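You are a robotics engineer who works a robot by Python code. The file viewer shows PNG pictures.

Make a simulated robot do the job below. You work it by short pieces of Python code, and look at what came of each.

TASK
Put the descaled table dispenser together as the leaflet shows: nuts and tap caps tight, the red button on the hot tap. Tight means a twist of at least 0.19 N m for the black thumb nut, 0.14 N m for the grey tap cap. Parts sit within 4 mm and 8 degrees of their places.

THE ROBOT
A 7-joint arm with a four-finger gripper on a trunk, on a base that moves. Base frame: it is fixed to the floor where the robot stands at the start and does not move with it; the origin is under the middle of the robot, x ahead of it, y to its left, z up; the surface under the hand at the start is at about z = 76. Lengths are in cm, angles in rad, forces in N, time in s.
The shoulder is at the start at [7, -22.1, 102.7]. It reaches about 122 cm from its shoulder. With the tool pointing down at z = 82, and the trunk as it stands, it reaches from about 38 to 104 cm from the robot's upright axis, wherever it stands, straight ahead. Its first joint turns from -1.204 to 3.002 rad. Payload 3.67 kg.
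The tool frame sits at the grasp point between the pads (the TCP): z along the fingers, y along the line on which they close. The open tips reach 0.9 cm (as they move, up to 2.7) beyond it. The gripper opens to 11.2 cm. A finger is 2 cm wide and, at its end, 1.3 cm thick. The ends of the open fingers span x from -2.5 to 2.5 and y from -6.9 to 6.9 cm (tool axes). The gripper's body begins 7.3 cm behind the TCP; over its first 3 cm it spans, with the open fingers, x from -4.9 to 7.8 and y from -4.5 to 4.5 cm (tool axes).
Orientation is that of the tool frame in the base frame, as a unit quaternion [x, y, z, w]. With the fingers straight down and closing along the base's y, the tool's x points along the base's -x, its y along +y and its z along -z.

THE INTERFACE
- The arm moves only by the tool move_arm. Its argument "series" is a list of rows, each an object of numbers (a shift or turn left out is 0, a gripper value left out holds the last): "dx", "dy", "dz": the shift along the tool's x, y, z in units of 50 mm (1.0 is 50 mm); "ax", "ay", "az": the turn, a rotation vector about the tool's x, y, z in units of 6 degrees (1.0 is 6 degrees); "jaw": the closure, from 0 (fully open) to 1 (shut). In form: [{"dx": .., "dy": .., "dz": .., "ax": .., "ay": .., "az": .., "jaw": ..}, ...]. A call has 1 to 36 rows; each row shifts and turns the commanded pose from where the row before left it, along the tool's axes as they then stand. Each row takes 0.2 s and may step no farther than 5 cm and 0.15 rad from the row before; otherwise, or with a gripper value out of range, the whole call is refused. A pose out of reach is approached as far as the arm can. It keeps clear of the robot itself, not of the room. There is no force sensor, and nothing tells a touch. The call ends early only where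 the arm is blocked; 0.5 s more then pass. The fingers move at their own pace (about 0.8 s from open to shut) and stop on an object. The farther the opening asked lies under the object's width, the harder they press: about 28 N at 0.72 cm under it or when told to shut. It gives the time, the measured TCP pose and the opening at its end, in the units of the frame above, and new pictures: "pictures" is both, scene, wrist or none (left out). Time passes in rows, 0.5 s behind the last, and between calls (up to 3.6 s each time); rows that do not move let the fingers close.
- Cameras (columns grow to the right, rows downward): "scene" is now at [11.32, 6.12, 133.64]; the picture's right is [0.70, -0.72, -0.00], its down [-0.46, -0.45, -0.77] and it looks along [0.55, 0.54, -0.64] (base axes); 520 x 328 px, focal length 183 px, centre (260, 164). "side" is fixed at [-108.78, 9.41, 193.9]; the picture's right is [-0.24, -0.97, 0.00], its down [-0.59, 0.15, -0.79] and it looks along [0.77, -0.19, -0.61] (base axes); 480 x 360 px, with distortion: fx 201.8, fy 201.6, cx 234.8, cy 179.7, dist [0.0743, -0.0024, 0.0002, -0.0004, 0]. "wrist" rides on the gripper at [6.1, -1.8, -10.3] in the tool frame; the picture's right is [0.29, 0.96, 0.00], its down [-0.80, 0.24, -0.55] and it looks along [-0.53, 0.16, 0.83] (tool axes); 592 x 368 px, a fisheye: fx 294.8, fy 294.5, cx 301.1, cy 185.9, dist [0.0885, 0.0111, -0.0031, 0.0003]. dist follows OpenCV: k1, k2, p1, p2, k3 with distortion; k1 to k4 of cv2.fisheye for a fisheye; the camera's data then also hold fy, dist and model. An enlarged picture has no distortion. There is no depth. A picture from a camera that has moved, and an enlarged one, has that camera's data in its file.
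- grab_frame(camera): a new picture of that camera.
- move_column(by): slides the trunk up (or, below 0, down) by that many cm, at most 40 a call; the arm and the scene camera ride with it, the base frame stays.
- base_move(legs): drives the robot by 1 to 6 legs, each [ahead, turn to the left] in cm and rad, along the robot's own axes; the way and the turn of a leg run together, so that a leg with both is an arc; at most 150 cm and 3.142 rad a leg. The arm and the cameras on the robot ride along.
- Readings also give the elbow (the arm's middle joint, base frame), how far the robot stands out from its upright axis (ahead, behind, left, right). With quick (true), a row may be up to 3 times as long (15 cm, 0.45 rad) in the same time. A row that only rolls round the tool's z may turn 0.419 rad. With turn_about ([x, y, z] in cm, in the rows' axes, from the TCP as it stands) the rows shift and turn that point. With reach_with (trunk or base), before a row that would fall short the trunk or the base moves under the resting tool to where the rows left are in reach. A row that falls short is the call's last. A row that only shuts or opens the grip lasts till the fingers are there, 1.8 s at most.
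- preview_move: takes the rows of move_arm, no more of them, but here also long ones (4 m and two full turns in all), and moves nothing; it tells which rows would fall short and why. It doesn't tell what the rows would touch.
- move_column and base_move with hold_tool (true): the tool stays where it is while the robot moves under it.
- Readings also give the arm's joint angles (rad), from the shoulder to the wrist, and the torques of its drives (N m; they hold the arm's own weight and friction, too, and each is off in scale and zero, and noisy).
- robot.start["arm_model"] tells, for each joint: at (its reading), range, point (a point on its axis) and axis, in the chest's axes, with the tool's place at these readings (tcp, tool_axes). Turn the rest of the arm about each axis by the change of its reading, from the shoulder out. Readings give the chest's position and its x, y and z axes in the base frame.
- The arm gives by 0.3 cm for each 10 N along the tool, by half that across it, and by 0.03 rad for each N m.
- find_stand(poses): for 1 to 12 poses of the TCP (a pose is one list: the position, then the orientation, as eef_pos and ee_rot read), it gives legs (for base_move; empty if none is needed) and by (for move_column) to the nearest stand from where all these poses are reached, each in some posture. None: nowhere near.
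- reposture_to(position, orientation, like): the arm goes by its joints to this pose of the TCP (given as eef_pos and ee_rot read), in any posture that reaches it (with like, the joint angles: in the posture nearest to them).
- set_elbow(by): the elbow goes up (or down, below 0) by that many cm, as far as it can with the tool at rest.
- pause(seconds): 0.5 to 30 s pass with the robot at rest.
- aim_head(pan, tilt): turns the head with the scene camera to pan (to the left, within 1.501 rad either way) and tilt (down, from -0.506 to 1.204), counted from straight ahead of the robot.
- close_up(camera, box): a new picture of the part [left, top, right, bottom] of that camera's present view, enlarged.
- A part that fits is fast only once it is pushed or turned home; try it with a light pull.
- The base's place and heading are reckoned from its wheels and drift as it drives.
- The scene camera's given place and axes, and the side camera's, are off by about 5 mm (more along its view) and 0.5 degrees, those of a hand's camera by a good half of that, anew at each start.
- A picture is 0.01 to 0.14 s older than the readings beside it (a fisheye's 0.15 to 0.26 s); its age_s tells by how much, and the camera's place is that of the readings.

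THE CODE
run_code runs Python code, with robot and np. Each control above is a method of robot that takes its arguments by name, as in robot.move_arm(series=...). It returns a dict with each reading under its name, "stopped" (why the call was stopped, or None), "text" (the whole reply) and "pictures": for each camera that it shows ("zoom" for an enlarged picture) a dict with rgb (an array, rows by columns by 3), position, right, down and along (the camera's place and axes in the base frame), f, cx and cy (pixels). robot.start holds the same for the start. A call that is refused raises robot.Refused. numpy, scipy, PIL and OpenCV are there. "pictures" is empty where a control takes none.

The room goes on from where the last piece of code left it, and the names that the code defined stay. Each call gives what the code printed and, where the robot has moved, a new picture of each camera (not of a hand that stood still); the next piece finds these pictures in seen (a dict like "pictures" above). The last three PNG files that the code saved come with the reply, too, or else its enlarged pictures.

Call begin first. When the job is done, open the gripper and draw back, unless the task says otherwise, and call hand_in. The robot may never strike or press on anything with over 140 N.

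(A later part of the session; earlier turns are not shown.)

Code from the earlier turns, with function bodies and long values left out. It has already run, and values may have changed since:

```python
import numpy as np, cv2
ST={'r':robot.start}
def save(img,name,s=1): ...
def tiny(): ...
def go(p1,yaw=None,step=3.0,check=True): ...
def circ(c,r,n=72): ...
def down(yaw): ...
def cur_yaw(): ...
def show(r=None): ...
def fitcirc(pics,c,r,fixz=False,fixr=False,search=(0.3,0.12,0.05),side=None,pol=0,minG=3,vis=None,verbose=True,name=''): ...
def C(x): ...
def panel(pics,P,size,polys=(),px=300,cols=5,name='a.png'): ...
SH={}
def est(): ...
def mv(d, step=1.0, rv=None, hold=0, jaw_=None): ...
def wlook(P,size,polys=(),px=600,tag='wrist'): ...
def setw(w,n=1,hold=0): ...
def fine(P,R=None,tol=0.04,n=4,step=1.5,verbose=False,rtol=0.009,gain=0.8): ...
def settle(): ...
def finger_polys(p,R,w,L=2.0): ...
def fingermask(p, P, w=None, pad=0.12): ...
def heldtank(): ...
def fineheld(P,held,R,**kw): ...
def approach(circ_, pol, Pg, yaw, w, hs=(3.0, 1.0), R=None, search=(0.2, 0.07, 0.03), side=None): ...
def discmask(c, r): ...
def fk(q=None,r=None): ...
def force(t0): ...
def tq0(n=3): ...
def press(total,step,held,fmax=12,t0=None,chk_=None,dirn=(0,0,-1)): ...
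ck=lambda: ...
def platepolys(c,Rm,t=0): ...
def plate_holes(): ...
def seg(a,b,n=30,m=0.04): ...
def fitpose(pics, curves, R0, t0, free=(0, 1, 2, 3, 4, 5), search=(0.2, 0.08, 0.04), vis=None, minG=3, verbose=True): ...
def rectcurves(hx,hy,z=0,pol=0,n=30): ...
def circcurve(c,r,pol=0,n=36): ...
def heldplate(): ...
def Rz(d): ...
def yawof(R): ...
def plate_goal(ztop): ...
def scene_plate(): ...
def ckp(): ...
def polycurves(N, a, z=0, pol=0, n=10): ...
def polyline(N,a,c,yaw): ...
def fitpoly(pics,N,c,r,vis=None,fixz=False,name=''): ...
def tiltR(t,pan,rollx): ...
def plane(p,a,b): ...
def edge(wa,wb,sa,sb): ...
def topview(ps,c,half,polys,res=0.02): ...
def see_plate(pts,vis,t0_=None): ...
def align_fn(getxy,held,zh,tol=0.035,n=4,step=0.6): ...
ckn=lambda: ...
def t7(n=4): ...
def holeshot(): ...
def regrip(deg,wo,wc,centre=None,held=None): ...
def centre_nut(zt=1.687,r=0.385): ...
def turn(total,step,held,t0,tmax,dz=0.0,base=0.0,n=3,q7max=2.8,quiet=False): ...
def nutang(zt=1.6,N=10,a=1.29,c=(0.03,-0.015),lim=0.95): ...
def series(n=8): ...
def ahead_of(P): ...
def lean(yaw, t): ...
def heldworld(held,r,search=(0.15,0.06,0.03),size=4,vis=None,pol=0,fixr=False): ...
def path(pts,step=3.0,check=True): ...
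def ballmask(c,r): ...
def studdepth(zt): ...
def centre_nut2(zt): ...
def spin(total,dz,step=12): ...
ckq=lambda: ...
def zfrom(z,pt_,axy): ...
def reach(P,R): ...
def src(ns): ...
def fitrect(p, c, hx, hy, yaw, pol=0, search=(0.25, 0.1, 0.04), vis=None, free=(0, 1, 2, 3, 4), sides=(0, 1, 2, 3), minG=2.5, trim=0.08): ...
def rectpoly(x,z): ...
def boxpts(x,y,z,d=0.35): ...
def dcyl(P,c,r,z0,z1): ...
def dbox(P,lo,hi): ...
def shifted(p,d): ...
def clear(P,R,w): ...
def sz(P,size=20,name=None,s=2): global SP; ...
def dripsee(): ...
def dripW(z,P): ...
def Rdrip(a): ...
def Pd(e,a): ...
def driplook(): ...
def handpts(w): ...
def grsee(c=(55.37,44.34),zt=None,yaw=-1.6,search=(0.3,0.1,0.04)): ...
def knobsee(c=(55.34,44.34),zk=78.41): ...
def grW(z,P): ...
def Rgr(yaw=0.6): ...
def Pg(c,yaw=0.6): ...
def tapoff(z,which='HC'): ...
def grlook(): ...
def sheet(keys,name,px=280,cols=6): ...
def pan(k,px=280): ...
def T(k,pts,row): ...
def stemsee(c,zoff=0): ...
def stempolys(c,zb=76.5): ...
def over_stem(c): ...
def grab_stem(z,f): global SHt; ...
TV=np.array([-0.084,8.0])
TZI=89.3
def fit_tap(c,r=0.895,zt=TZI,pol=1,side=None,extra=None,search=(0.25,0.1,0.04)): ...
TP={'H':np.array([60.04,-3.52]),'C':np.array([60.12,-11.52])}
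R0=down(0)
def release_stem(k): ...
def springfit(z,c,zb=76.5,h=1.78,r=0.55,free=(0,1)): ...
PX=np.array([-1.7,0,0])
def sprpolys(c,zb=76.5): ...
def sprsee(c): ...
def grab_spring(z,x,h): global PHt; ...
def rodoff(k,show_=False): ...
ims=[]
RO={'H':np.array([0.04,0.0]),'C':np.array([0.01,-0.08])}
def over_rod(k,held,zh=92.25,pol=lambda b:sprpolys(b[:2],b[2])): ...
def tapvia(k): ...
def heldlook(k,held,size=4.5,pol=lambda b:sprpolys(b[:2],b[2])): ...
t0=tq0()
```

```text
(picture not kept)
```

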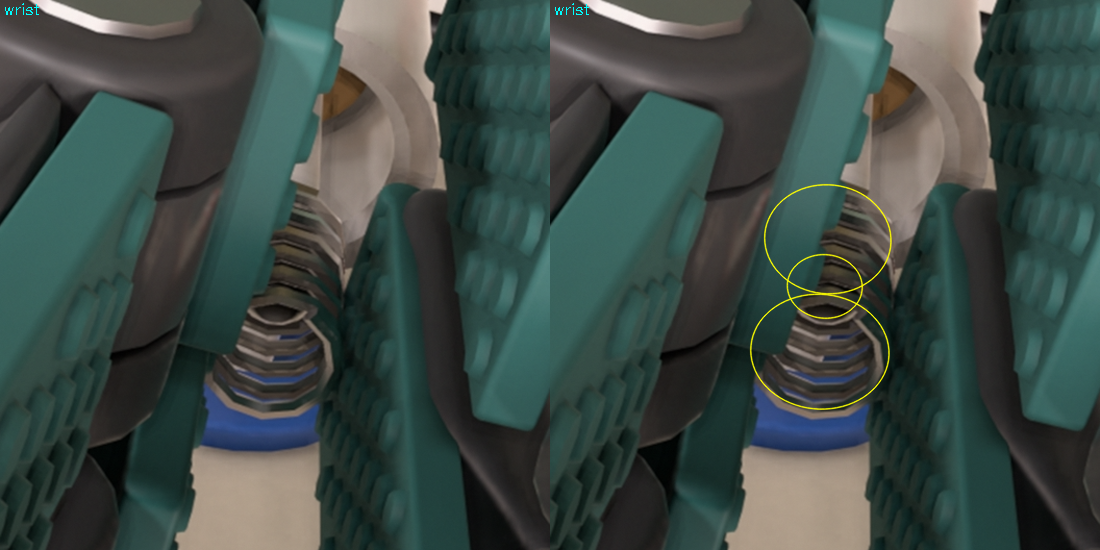

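```python
tiny()
def finish_spring(k):
    t0=tq0();xy=tapvia(k)+RO[k];p,R=est();b=p+R.apply(PHt)-[0,0,DZ];tip=PHt[2]-2.62
    mv(np.r_[(xy-b[:2])*0.7,-(b[2]+tip-90.2)],0.2);print(force(t0));im=heldlook(k,PHt)
    p,R=est();b=p+R.apply(PHt)-[0,0,DZ];mv([0,0,-(b[2]+tip-89.75)],0.15);F=force(t0);print(F);im=heldlook(k,PHt);save(im,'b.png')
    assert F[2]<4
    setw(1.4,n=2,hold=1);setw(2.7,n=3,hold=1);mv([0,0,3.6],0.6);settle()
    z2=wlook(np.r_[TP[k],89.5],6);s=sz(np.r_[TP[k],90],12)
    panel([z2,s],np.r_[TP[k],89.5],6,px=700,name='a.png');show()
finish_spring('C')
```

```text
ref H [60.028 -3.513 89.4  ]
[ 0.983  0.259 -0.889]
   ref H [59.996 -3.541 89.301]
held [ 59.984 -11.593  89.324] e [ 0.106 -0.028] {'H': 5.0, 'C': 0.75, 'wall': 1.13, 'nut': 5.44, 'low': 90.19, 'body': 100.08}
[-0.277 -0.351  0.465]
   ref H [59.956 -3.625 89.459]
held [ 60.057 -11.633  88.773] e [-0.007 -0.072] {'H': 4.93, 'C': 0.35, 'wall': 0.88, 'nut': 5.47, 'low': 89.79, 'body': 99.67}
t 1615.7 T [ 58.311 -11.724  96.04 ] yaw -0.3 z [ 0.002 -0.    -1.   ] w 2.63 q [ 2.475  1.164  0.274  2.34  -1.637 -1.044  1.353] stop None
at 1616 s; pictures: scene, wrist, side, t.png, b.png, a.png
```

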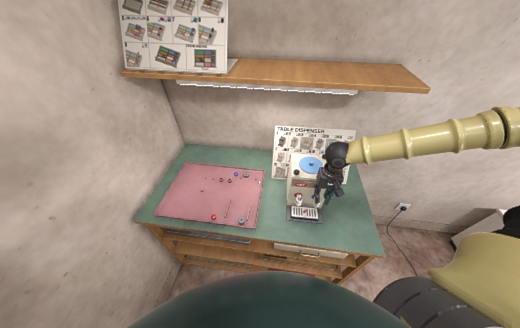

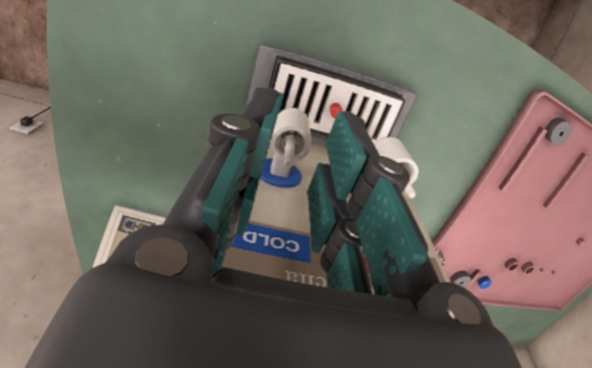

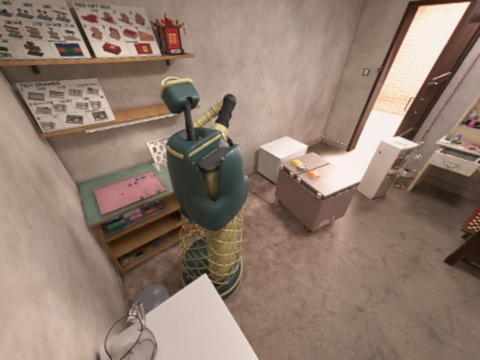

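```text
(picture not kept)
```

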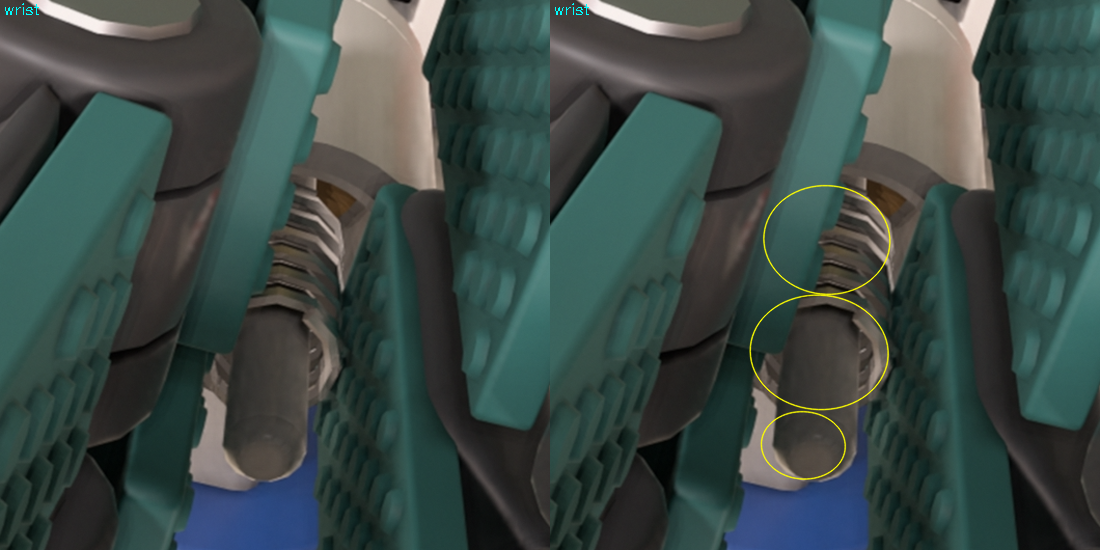

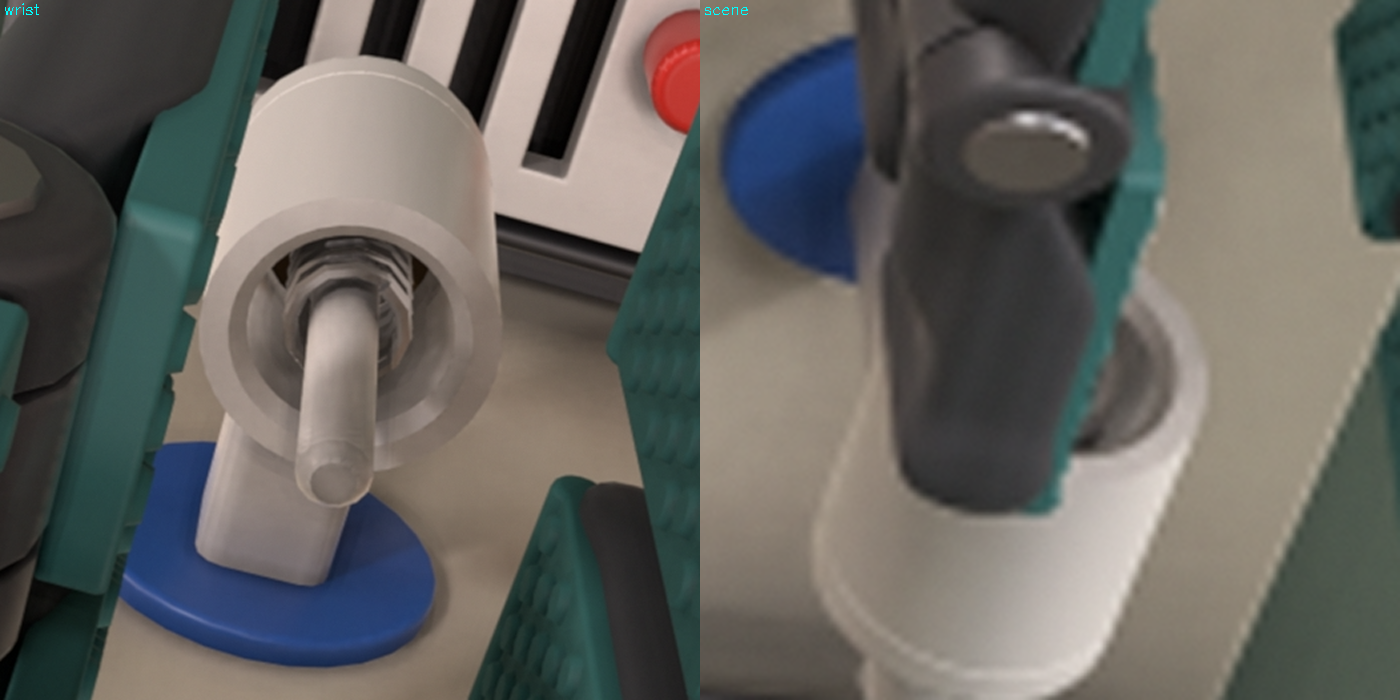

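```python
tiny()
go((57,-11,99),0);go((57,12,99),0);go((72,20,90),-40)
c=np.array([77.0,16.67]);R1=down(-75);go(np.r_[c,84]-R1.apply(PX),-75);fine(np.r_[c,82.6]-R1.apply(PX),R1,tol=0.15,n=1,step=1);settle();z,x,h=sprsee(c)
Pg_=np.r_[x[:2],80.25]-R1.apply(PX);fp=finger_polys(Pg_,R1,2.5)
ims=topview([SH['sp1'][1],SH['sp1'][3]],np.r_[c,77.6],(3,3),fp,res=0.012)
z3=wlook(np.r_[c,77.5],9);s=sz(np.r_[c,78],14);panel([z,z3,s],np.r_[c,77.4],7,sprpolys(x[:2])+fp,px=550,name='a.png');save(np.hstack(ims),'b.png');show()
```

```text
fine 1 err [-0.036  0.011 -0.08 ] rot [-2.311  0.283  0.036]
spring [76.944 16.722] pair [77.03  16.653 82.672]
t 1623.1 T [76.621 18.273 82.65 ] yaw -75.0 z [ 0.003  0.003 -1.   ] w 2.63 q [ 1.859  0.419  0.623  1.628 -1.251 -0.757  2.62 ] stop None
at 1623 s; pictures: scene, wrist, side, t.png, a.png, b.png
```

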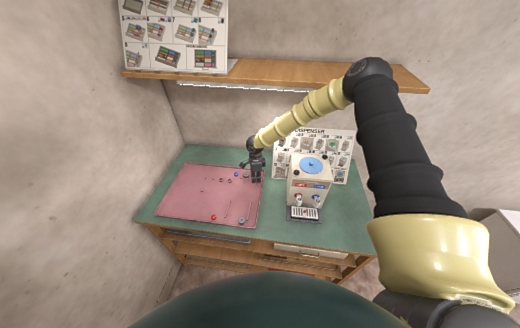

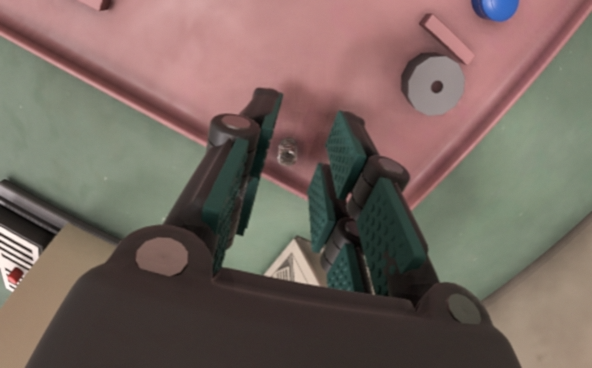

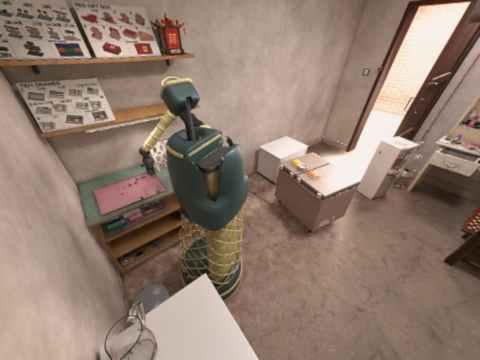

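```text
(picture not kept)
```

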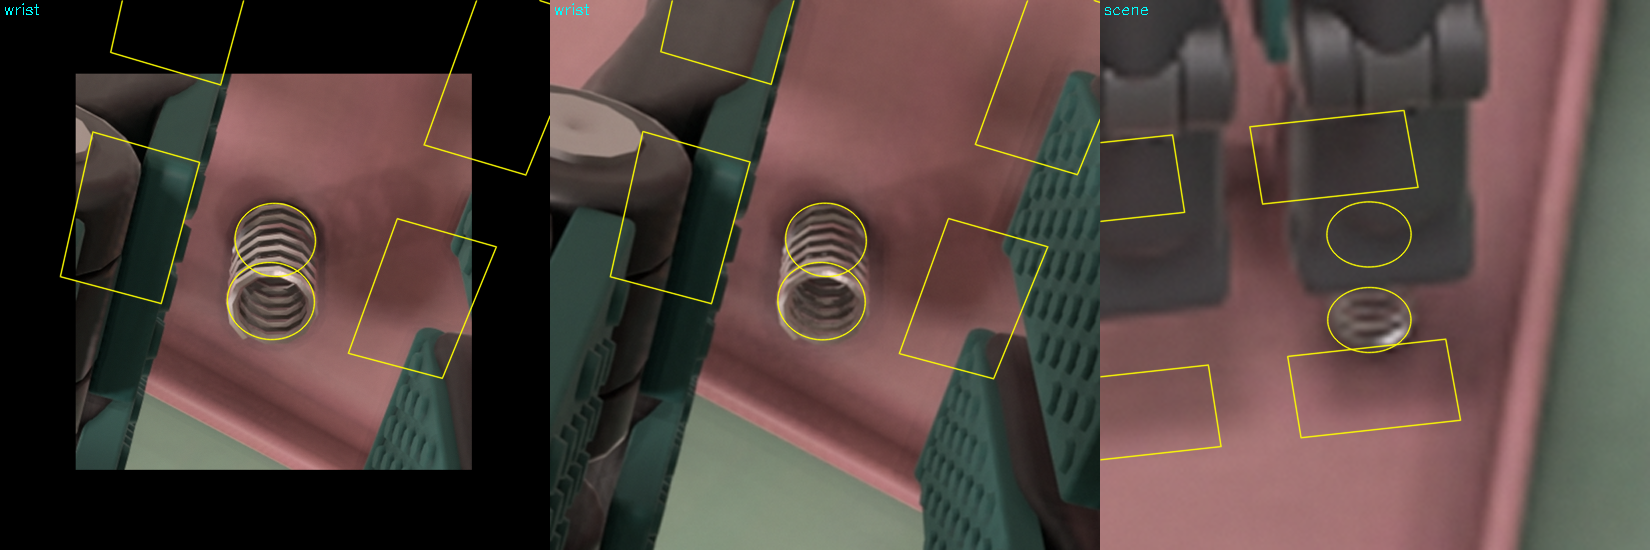

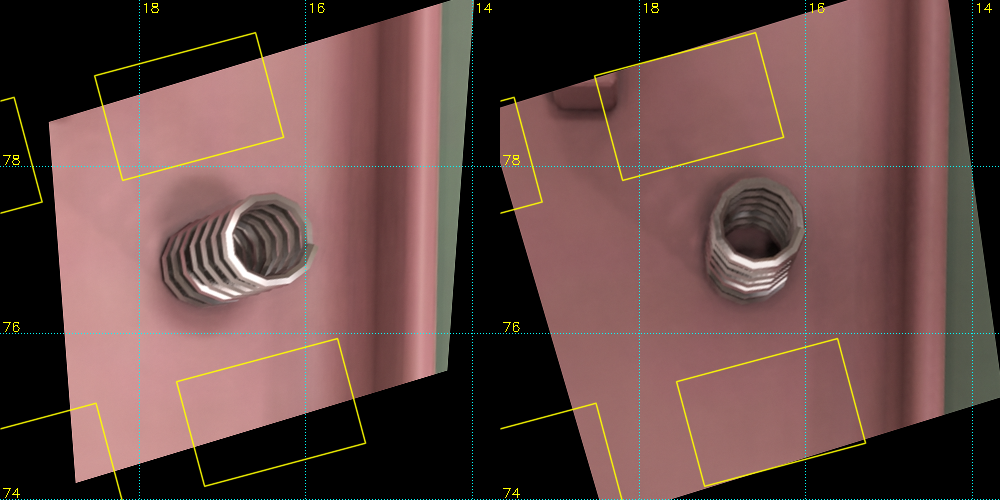

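```python
tiny()
t0=tq0()
mv(np.r_[x[:2],81.4]-h,0.4);settle();z,x,h=sprsee(x[:2])
mv(np.r_[x[:2],80.27]-h,0.25);settle();z,x,h=sprsee(x[:2]);print(force(t0))
s=sz(np.r_[c,78],10);panel([z,s],np.r_[c,77.4],4.5,sprpolys(x[:2]),px=600,name='a.png');show()
```

```text
spring [76.94  16.738] pair [76.887 16.764 81.432]
spring [76.979 16.704] pair [77.001 16.664 80.259]
[-1.055  0.446 -0.271]
t 1627.6 T [76.55 18.26 80.22] yaw -75.0 z [ 0.003  0.003 -1.   ] w 2.63 q [ 1.826  0.405  0.614  1.607 -1.264 -0.733  2.625] stop None
at 1628 s; pictures: scene, wrist, side, t.png, a.png
```

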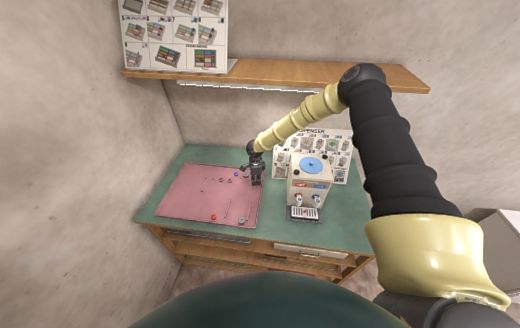

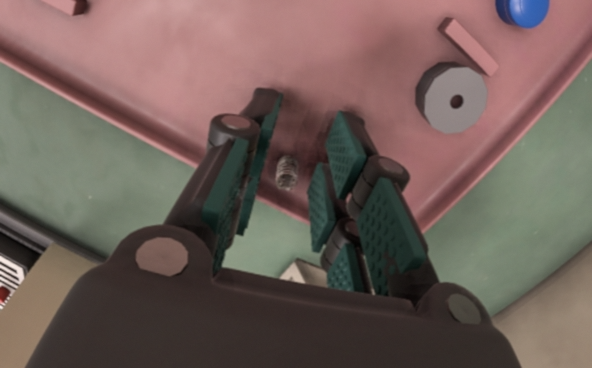

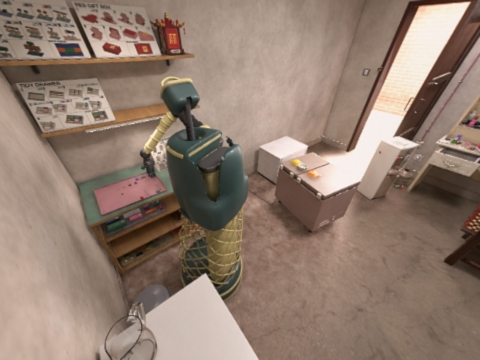

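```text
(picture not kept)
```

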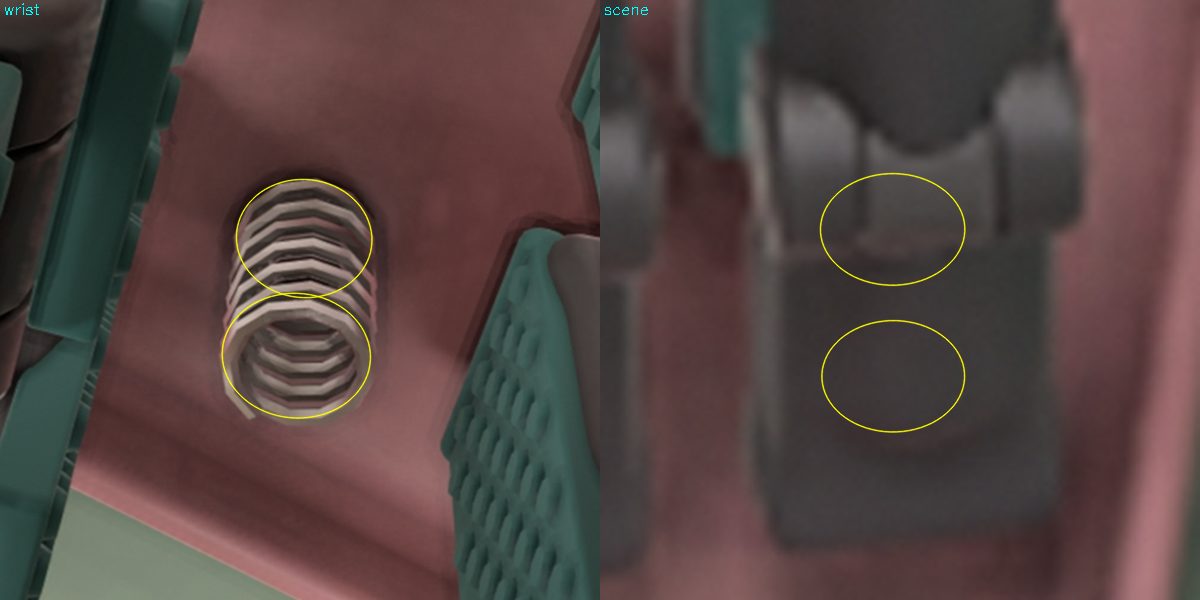

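```python
tiny()
grab_spring(z,x,h);PHt[0]-=0.04;print(PHt)
```

```text
held bottom [-1.663 -0.02   3.759]
w 1.1 [-0.471 -0.225  0.704]
t 1635.1 T [76.495 18.284 84.27 ] yaw -75.0 z [ 0.008  0.007 -1.   ] w 1.1 q [ 1.878  0.428  0.628  1.648 -1.26  -0.764  2.632] stop None
[-1.703  0.     3.759]
at 1635 s; pictures: scene, wrist, side, t.png, a.png
```

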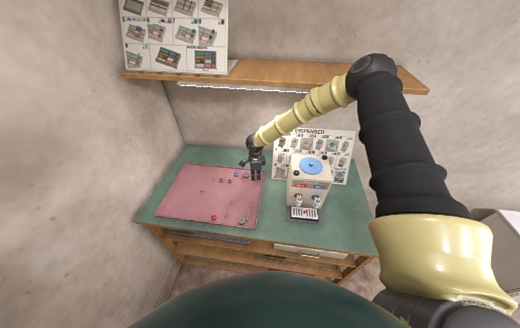

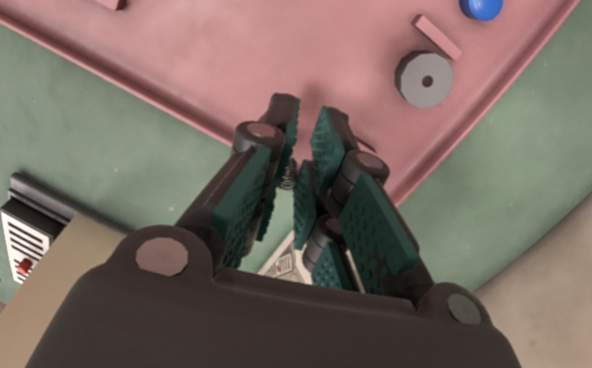

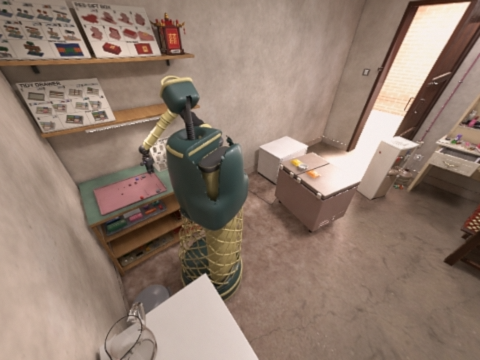

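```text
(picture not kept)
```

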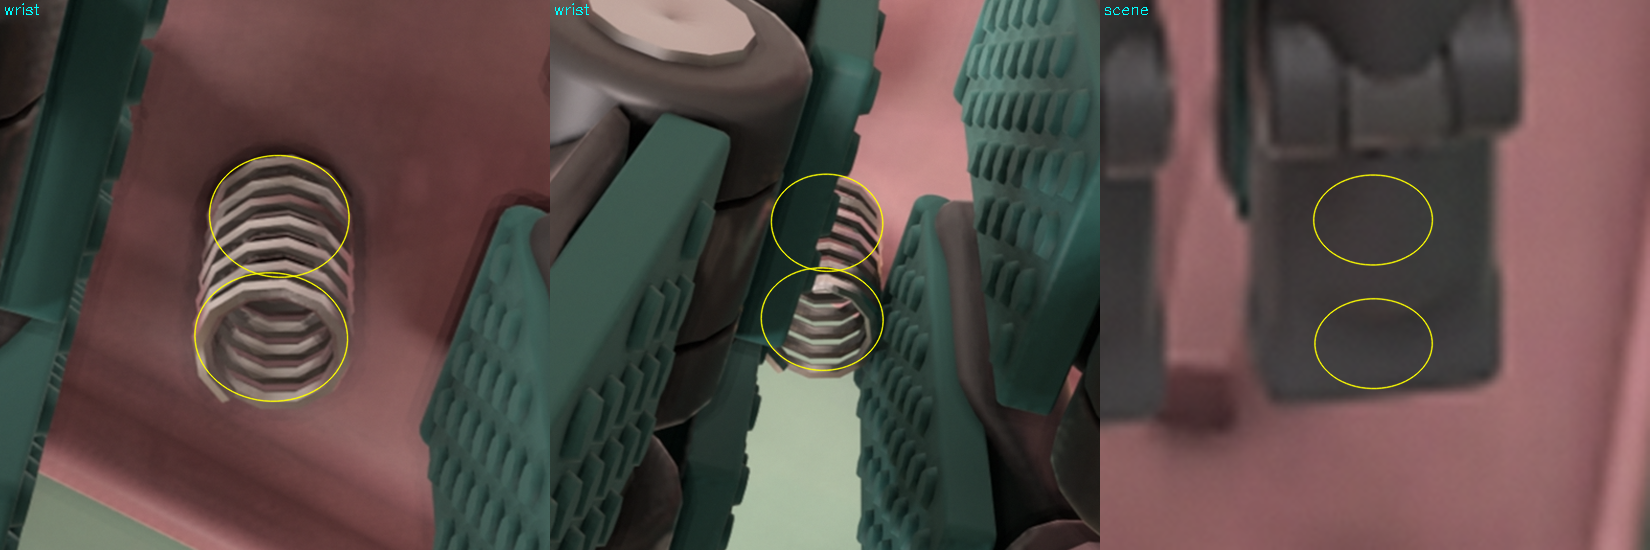

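```python
tiny()
go((73,20,92),-40);go((66,17,99),0);go((57,10,99),0);go((58.3,1.2,98.5),0);settle()
z,f,g=fit_tap(TP['C']);print(f,g)
def over_rod(k,held,zh=92.25,pol=lambda b:sprpolys(b[:2],b[2])):
    fine(np.r_[TP[k],zh+0.8]-R0.apply(held),R0,tol=0.15,n=1,step=1.0)
    for i in range(5):
        settle();xy=tapvia(k)+RO[k];p,R=est();h=p+R.apply(held)-[0,0,DZ];e=np.r_[xy-h[:2],zh-h[2]];print('  e',e)
        if (np.abs(e[:2]).max()<0.04 and abs(e[2])<0.12) or i==4: break
        if abs(e[2])<0.12: e[2]=0
        mv(e*np.where(np.abs(e)>0.3,1,0.85),0.3)
    save(np.hstack([heldlook(k,held,pol=pol),panel([ZL[0]],ZL[1][:3],4.5,[C(ZL[1])],px=550,name=None)]),'a.png');show()
over_rod('H',PHt)
```

```text
[ 60.119 -11.481  89.3     0.895] [ 60.131 -11.497  89.27    0.895]
fine 1 err [-0.099  0.058 -0.138] rot [ 6.527 -4.709  5.511]
   ref C [ 60.176 -11.516  89.362]
  e [ 0.023  0.042 -0.819]
   ref C [ 60.117 -11.543  89.277]
  e [ 0.031  0.09  -0.092]
   ref C [ 60.012 -11.532  89.348]
  e [ 0.016 -0.042 -0.039]
   ref C [ 60.091 -11.538  89.346]
  e [-0.015 -0.001 -0.006]
   ref C [ 60.095 -11.531  89.344]
held [60.066 -3.527 92.258] e [-0.015 -0.004] {'H': 3.99, 'C': 6.29, 'wall': 2.94, 'nut': 2.79, 'low': 93.43, 'body': 103.32}
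t 1646.7 T [58.381 -3.565 96.03 ] yaw -0.3 z [-0.003 -0.005 -1.   ] w 1.1 q [ 2.269  0.974  0.487  2.314 -1.593 -0.984  1.513] stop None
at 1647 s; pictures: scene, wrist, side, t.png, a.png
```

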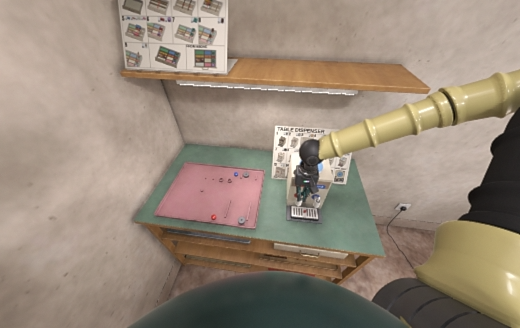

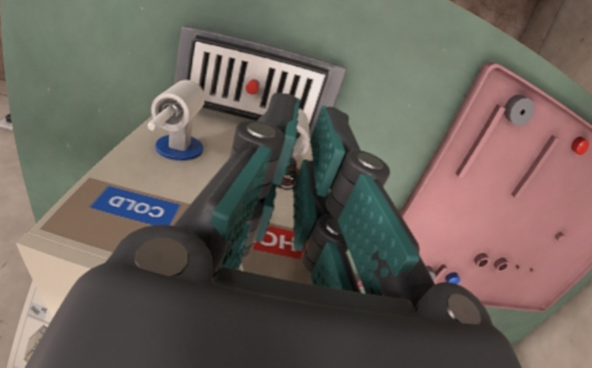

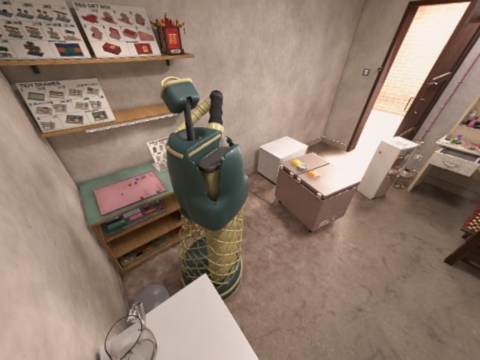

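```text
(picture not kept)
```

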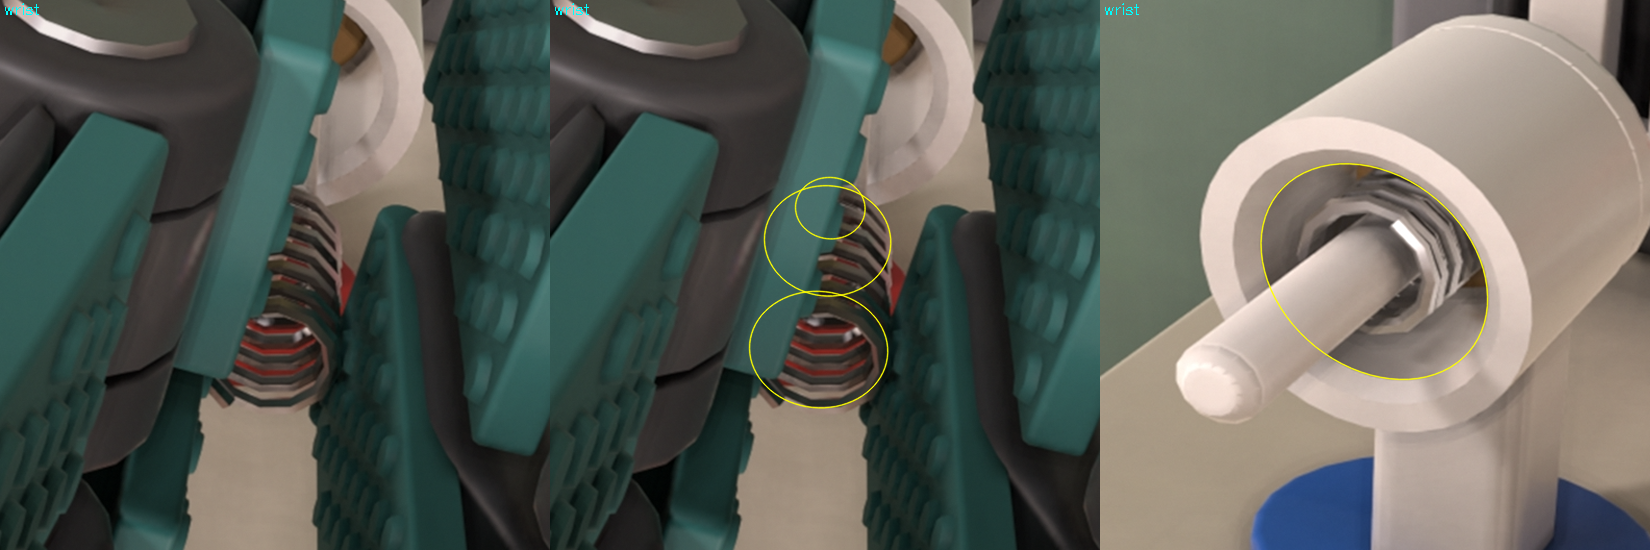

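```python
tiny()
t0=tq0();press(1.6,0.2,PHt,fmax=3,t0=t0);save(heldlook('H',PHt),'a.png')
```

```text
cmd 0.20 [60.148 -3.558 92.065] lag -0.04 F [-0.3 -0.2  0.1] 
  cmd 0.40 [60.051 -3.555 91.924] lag 0.02 F [ 0.1  0.1 -0.3] 
  cmd 0.60 [60.021 -3.504 91.64 ] lag -0.06 F [ 0.2 -0.1  0.1] 
  cmd 0.80 [60.026 -3.507 91.496] lag -0.01 F [0.1 0.1 0.1] 
  cmd 1.00 [60.084 -3.572 91.263] lag -0.04 F [ 0.6  0.2 -1.3] 
  cmd 1.20 [60.1   -3.542 91.106] lag 0.00 F [-0.1  0.4 -2.4] 
  cmd 1.40 [60.12  -3.484 90.882] lag -0.02 F [ 0.4  0.4 -1. ] 
  cmd 1.60 [60.131 -3.449 90.674] lag -0.03 F [-0.   0.4 -0.4] 
   ref C [ 60.149 -11.46   89.294]
held [60.109 -3.459 90.68 ] e [-0.003 -0.001] {'H': 2.36, 'C': 5.47, 'wall': 2.38, 'nut': 1.44, 'low': 91.8, 'body': 101.69}
at 1654 s; pictures: scene, wrist, side, t.png, a.png
```

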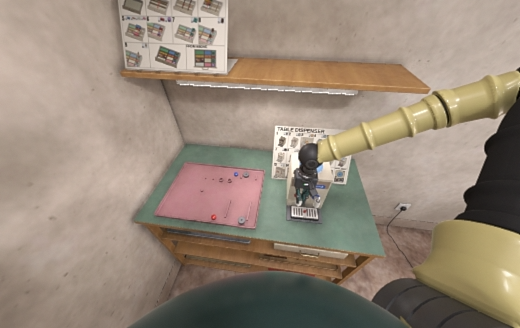

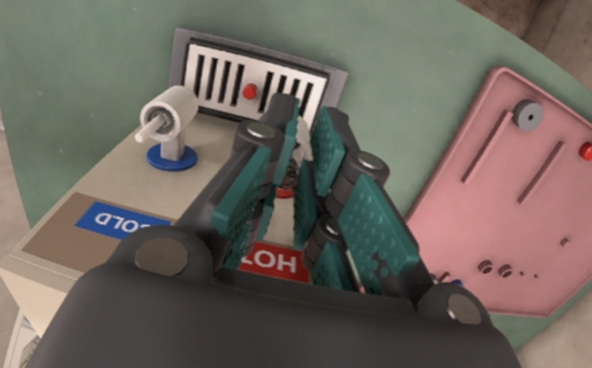

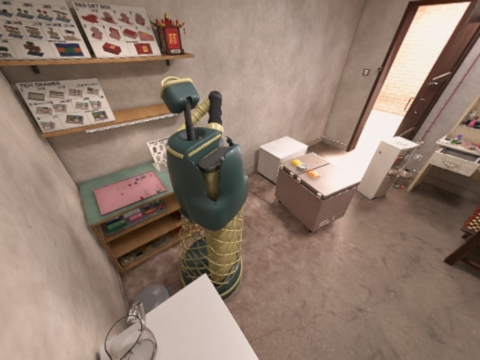

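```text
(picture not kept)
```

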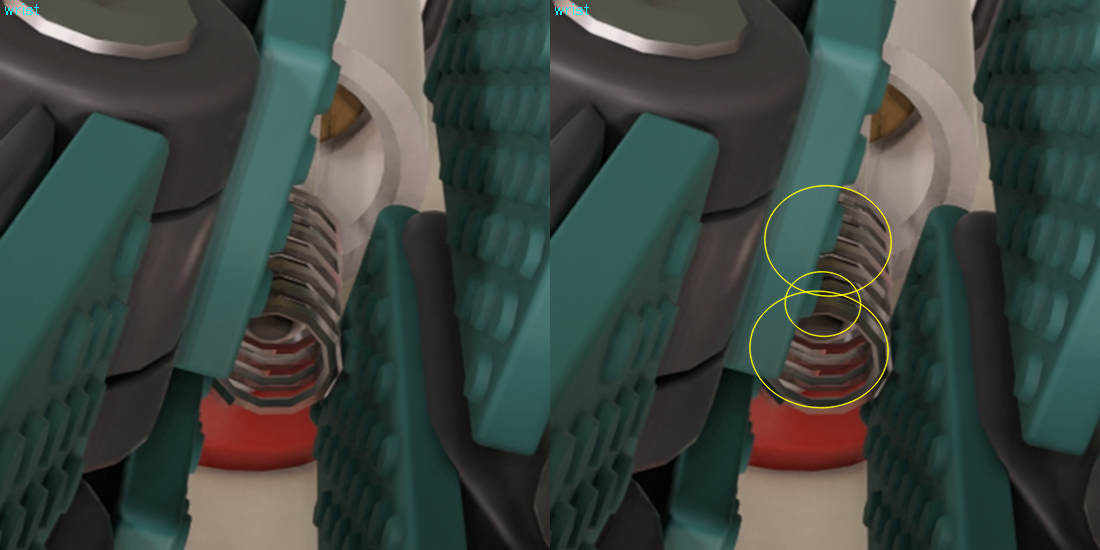

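```python
tiny()
finish_spring('H')
```

```text
ref C [ 60.151 -11.465  89.298]
[-0.617 -0.002  1.158]
   ref C [ 60.045 -11.509  89.272]
held [59.98  -3.509 89.098] e [ 0.021 -0.   ] {'H': 0.76, 'C': 4.93, 'wall': 1.03, 'nut': 1.26, 'low': 90.2, 'body': 100.09}
[ 0.335  0.633 -1.785]
   ref C [ 60.085 -11.474  89.294]
held [60.08  -3.475 88.549] e [-0.04   0.002] {'H': 0.23, 'C': 4.83, 'wall': 0.68, 'nut': 1.16, 'low': 89.67, 'body': 99.56}
t 1663.3 T [58.558 -3.533 95.93 ] yaw -0.3 z [-0.007 -0.005 -1.   ] w 2.66 q [ 2.265  0.974  0.489  2.313 -1.593 -0.983  1.511] stop None
at 1663 s; pictures: scene, wrist, side, t.png, b.png, a.png
```

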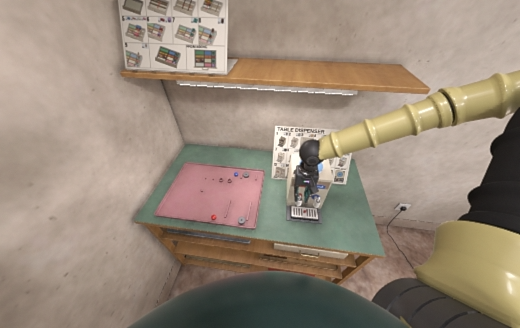

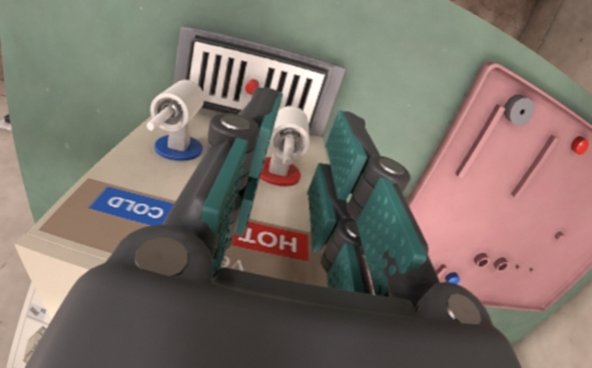

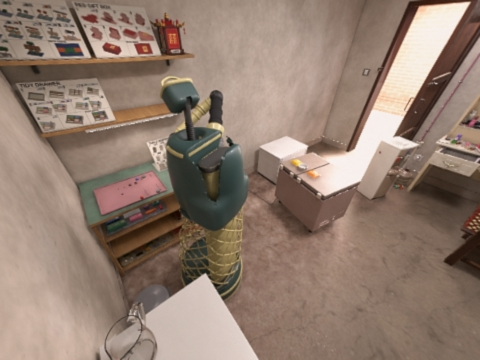

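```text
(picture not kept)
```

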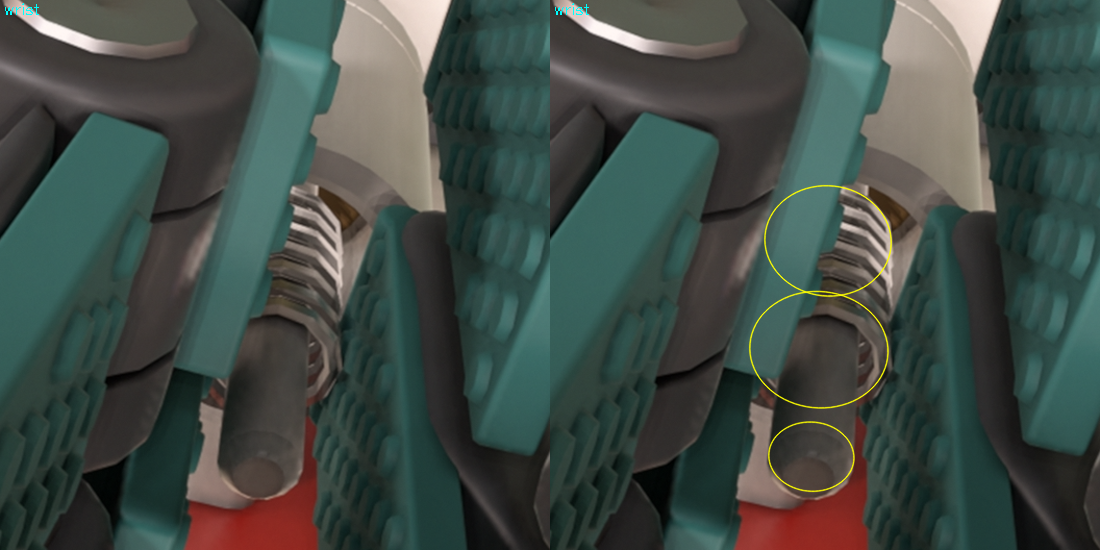

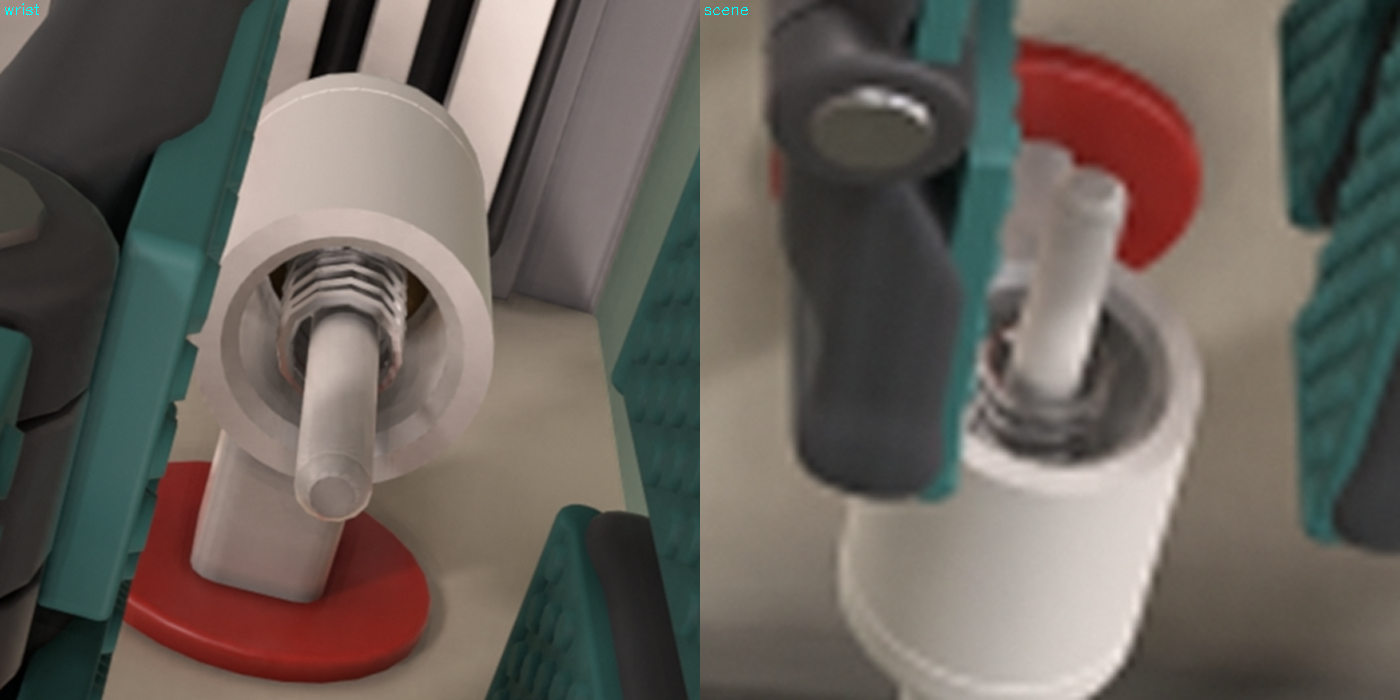

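```python
tiny()
go((57,-3.5,99),0);go((57,12,99),0);setw(11.18)
go((58,23,88),0);settle();zF=wlook((53.1,21.9,77.3),14)
go((85,26,88),0);settle();zB=wlook((81.8,24.8,77.3),14)
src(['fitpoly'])
imF=topview([zF],(53.1,21.9,77.35),(6,6),[],res=0.016)[0];imB=topview([zB],(81.8,24.8,77.35),(6,6),[],res=0.016)[0]
save(np.hstack([imF,imB]),'a.png')
```

```text
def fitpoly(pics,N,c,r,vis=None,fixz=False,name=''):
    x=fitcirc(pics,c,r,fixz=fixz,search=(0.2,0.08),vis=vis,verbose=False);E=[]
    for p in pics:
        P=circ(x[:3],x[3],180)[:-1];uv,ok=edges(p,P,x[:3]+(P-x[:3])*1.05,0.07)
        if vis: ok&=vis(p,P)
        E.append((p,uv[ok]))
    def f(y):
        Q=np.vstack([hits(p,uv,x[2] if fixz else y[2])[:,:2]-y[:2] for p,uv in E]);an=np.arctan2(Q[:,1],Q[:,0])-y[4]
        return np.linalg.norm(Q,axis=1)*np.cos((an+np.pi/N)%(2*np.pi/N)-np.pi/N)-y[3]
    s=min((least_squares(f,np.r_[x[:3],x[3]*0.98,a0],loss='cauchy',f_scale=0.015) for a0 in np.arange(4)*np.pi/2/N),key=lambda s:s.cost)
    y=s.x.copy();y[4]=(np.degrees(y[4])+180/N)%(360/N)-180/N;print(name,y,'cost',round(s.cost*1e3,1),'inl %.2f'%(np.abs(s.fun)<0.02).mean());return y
at 1672 s; pictures: scene, wrist, side, t.png, a.png
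```

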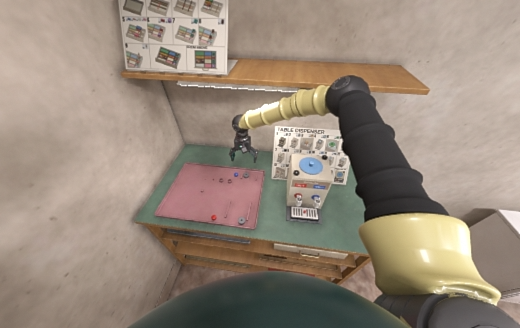

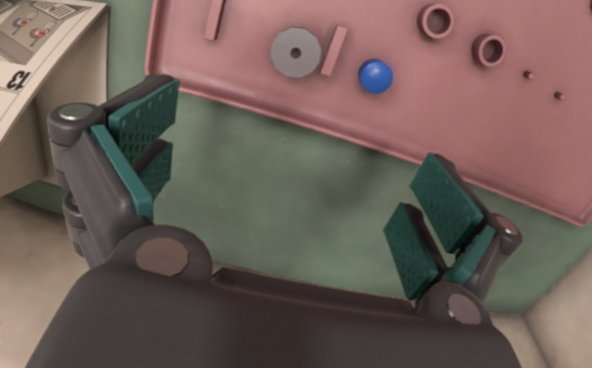

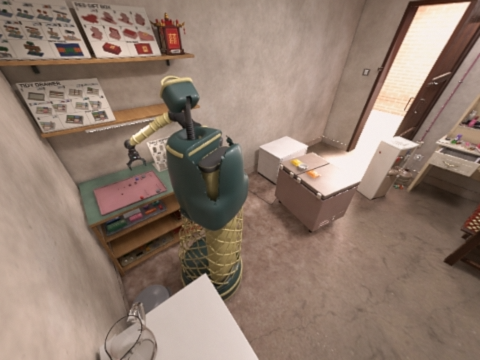

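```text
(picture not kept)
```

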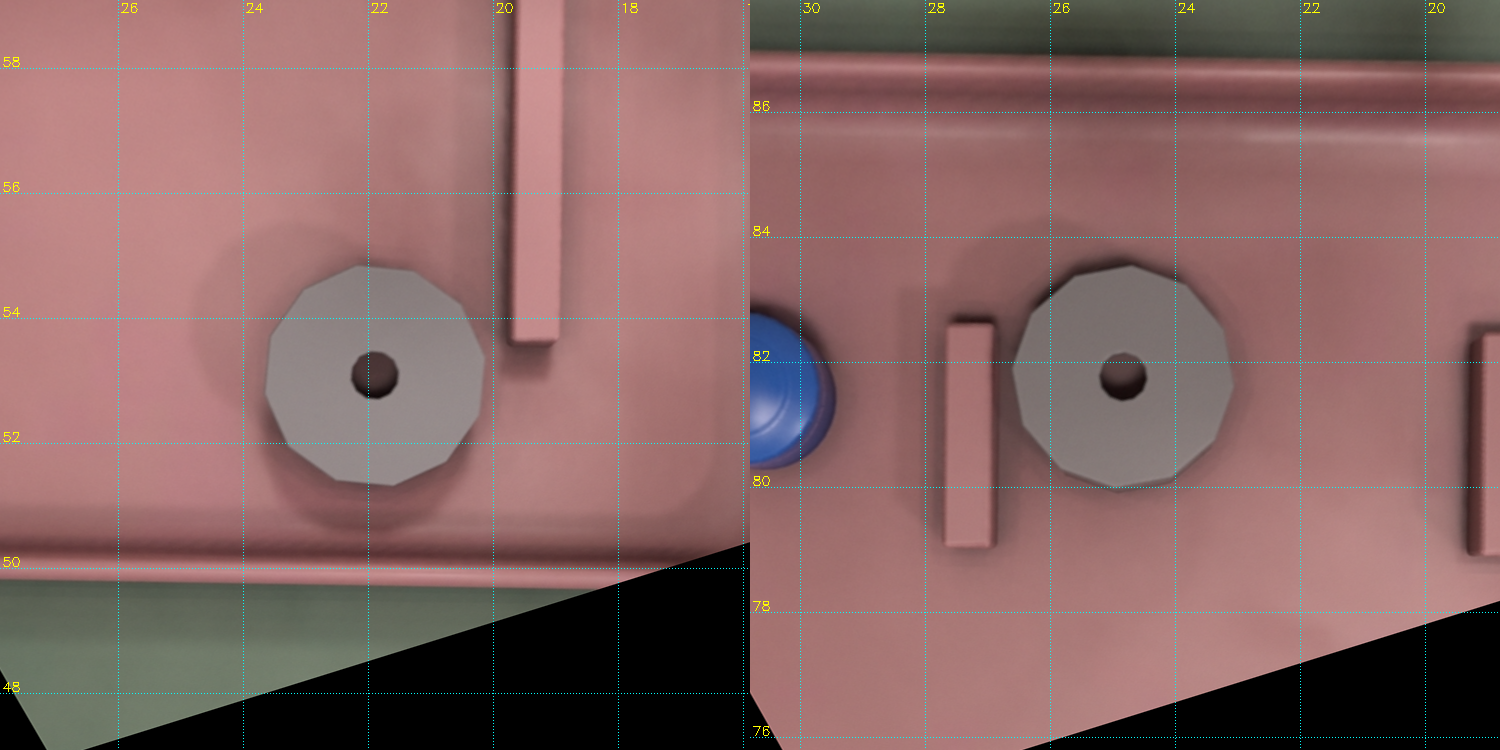

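```python
tiny()
pF=fitpoly([zF],12,(53.1,21.9,77.78),1.71,fixz=True,name='F');pB=fitpoly([zB],12,(81.77,24.83,77.78),1.71,fixz=True,name='B')
OBS=[((53.62,18.93),(63.5,19.7)),((53.6,29.8),(65,30.55)),((79.05,26.88),(82.62,27.68)),((78.9,18.3),(82.5,19.1)),((40,0),(50.35,80)),((86.25,0),(90,80)),((40,0),(90,14.95)),((80.3,29.6),(82.8,32.1))]
def footclear(c,yaw,xo,w):
    R=down(yaw);P=np.r_[c[:2],80]-R.apply([xo,0,0]);Q=np.vstack([seg(q[i],q[i+1],12) for q in finger_polys(P,R,w) for i in range(4)])
    return min(dbox(Q[:,:2],lo,hi).min() for lo,hi in OBS)
for nm,pp in(('F',pF),('B',pB)):
    for k in range(-3,9):
        yw=pp[4]+30*k;print(nm,round(yw,1),[round(float(footclear(pp,yw,xo,3.85)),2) for xo in(-1.9,-1.5,-1.1)])
```

```text
F [53.053 21.882 77.639  1.685 -5.647] cost 1.0 inl 1.00
B [   81.707    24.82  -6968.888     1.684    10.436] cost 1.3 inl 1.00
F -95.6 [-0.56, -0.6, -0.64]
F -65.6 [-2.02, -1.85, -1.69]
F -35.6 [-2.72, -2.4, -2.07]
F -5.6 [-1.99, -1.59, -1.19]
F 24.4 [-2.61, -2.25, -1.88]
F 54.4 [-2.44, -2.21, -1.97]
F 84.4 [-0.93, -0.89, -0.85]
F 114.4 [-0.45, -0.61, -0.78]
F 144.4 [0.05, -0.08, -0.28]
F 174.4 [-0.36, -0.38, -0.38]
F 204.4 [-0.35, -0.38, -0.36]
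F 234.4 [-0.22, -0.46, -0.69]
B -79.6 [-0.25, -0.27, -0.25]
B -49.6 [-0.63, -0.32, -0.36]
B -19.6 [-0.37, -0.35, -0.39]
B 10.4 [-0.38, -0.35, -0.38]
B 40.4 [-0.39, -0.38, -0.38]
B 70.4 [0.45, 0.05, -0.25]
B 100.4 [0.59, 0.66, 0.73]
B 130.4 [-0.73, -0.47, -0.29]
B 160.4 [-0.67, -0.35, -0.37]
B 190.4 [-0.38, -0.35, -0.38]
B 220.4 [-0.86, -0.56, -0.39]
B 250.4 [-0.28, -0.31, -0.4]
at 1672 s; pictures: t.png
```

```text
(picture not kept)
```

```python
tiny()
CX=np.array([-1.5,0,0]);CZT=77.78
def capsee(c,zt=None,a0=None,search=(0.2,0.07,0.03)):
    zt=CZT if zt is None else zt;z=wlook(np.r_[c[:2],zt],5)
    f=fitcirc([z],np.r_[c[:2],zt],0.37,fixz=True,fixr=True,pol=1,search=search,verbose=False);return z,f
def over_cap(c,yaw,zt=79.65,w=4.0):
    R=down(yaw);setw(w);go(np.r_[c[:2],85]-R.apply(CX),yaw);fine(np.r_[c[:2],82.4]-R.apply(CX),R,tol=0.15,n=1,step=1);t0=None
    for hz,st in((80.8,0.4),(zt,0.25),(zt,0.15)):
        settle();z,f=capsee(c);h=z['tp']+z['tR']@CX;e=np.r_[f[:2],hz]-h;print('hole',f[:2],'e',e)
        if t0 is None: t0=tq0()
        if abs(e[2])<0.12: e[2]=0
        if np.abs(e).max()>0.05: mv(e,st);print(force(t0))
    settle();z,f=capsee(c);h=z['tp']+z['tR']@CX;print('hole',f[:2],'pair',h);s=sz(np.r_[c[:2],78],12)
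    panel([z,s],f[:3],6,[C(f),polyline(12,1.684,f[:3],cur_yaw())],px=650,name='a.png');show();return z,f
z,f=over_cap((81.72,24.82),100.4)
```

```text
fine 1 err [0.049 0.184 0.063] rot [-0.091 -2.403  3.732]
hole [81.772 24.738] e [ 0.109  0.096 -1.547]
[-0.222 -0.093 -0.287]
hole [81.735 24.735] e [ 0.039 -0.013 -1.162]
[ 0.433  0.269 -0.747]
hole [81.84  24.771] e [-0.016  0.003 -0.045]
hole [81.837 24.767] pair [81.857 24.768 79.704]
t 1682.7 T [82.126 23.284 79.7  ] yaw 100.2 z [-0.003  0.    -1.   ] w 3.97 q [ 1.56   0.45   0.988  1.358 -1.44  -0.997 -0.51 ] stop None
at 1683 s; pictures: scene, wrist, side, t.png, a.png
```

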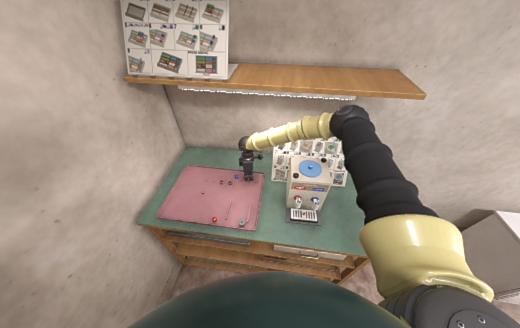

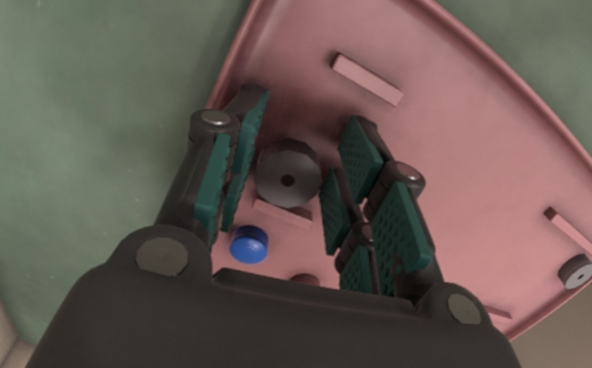

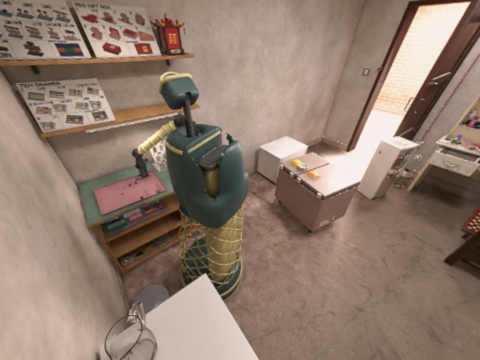

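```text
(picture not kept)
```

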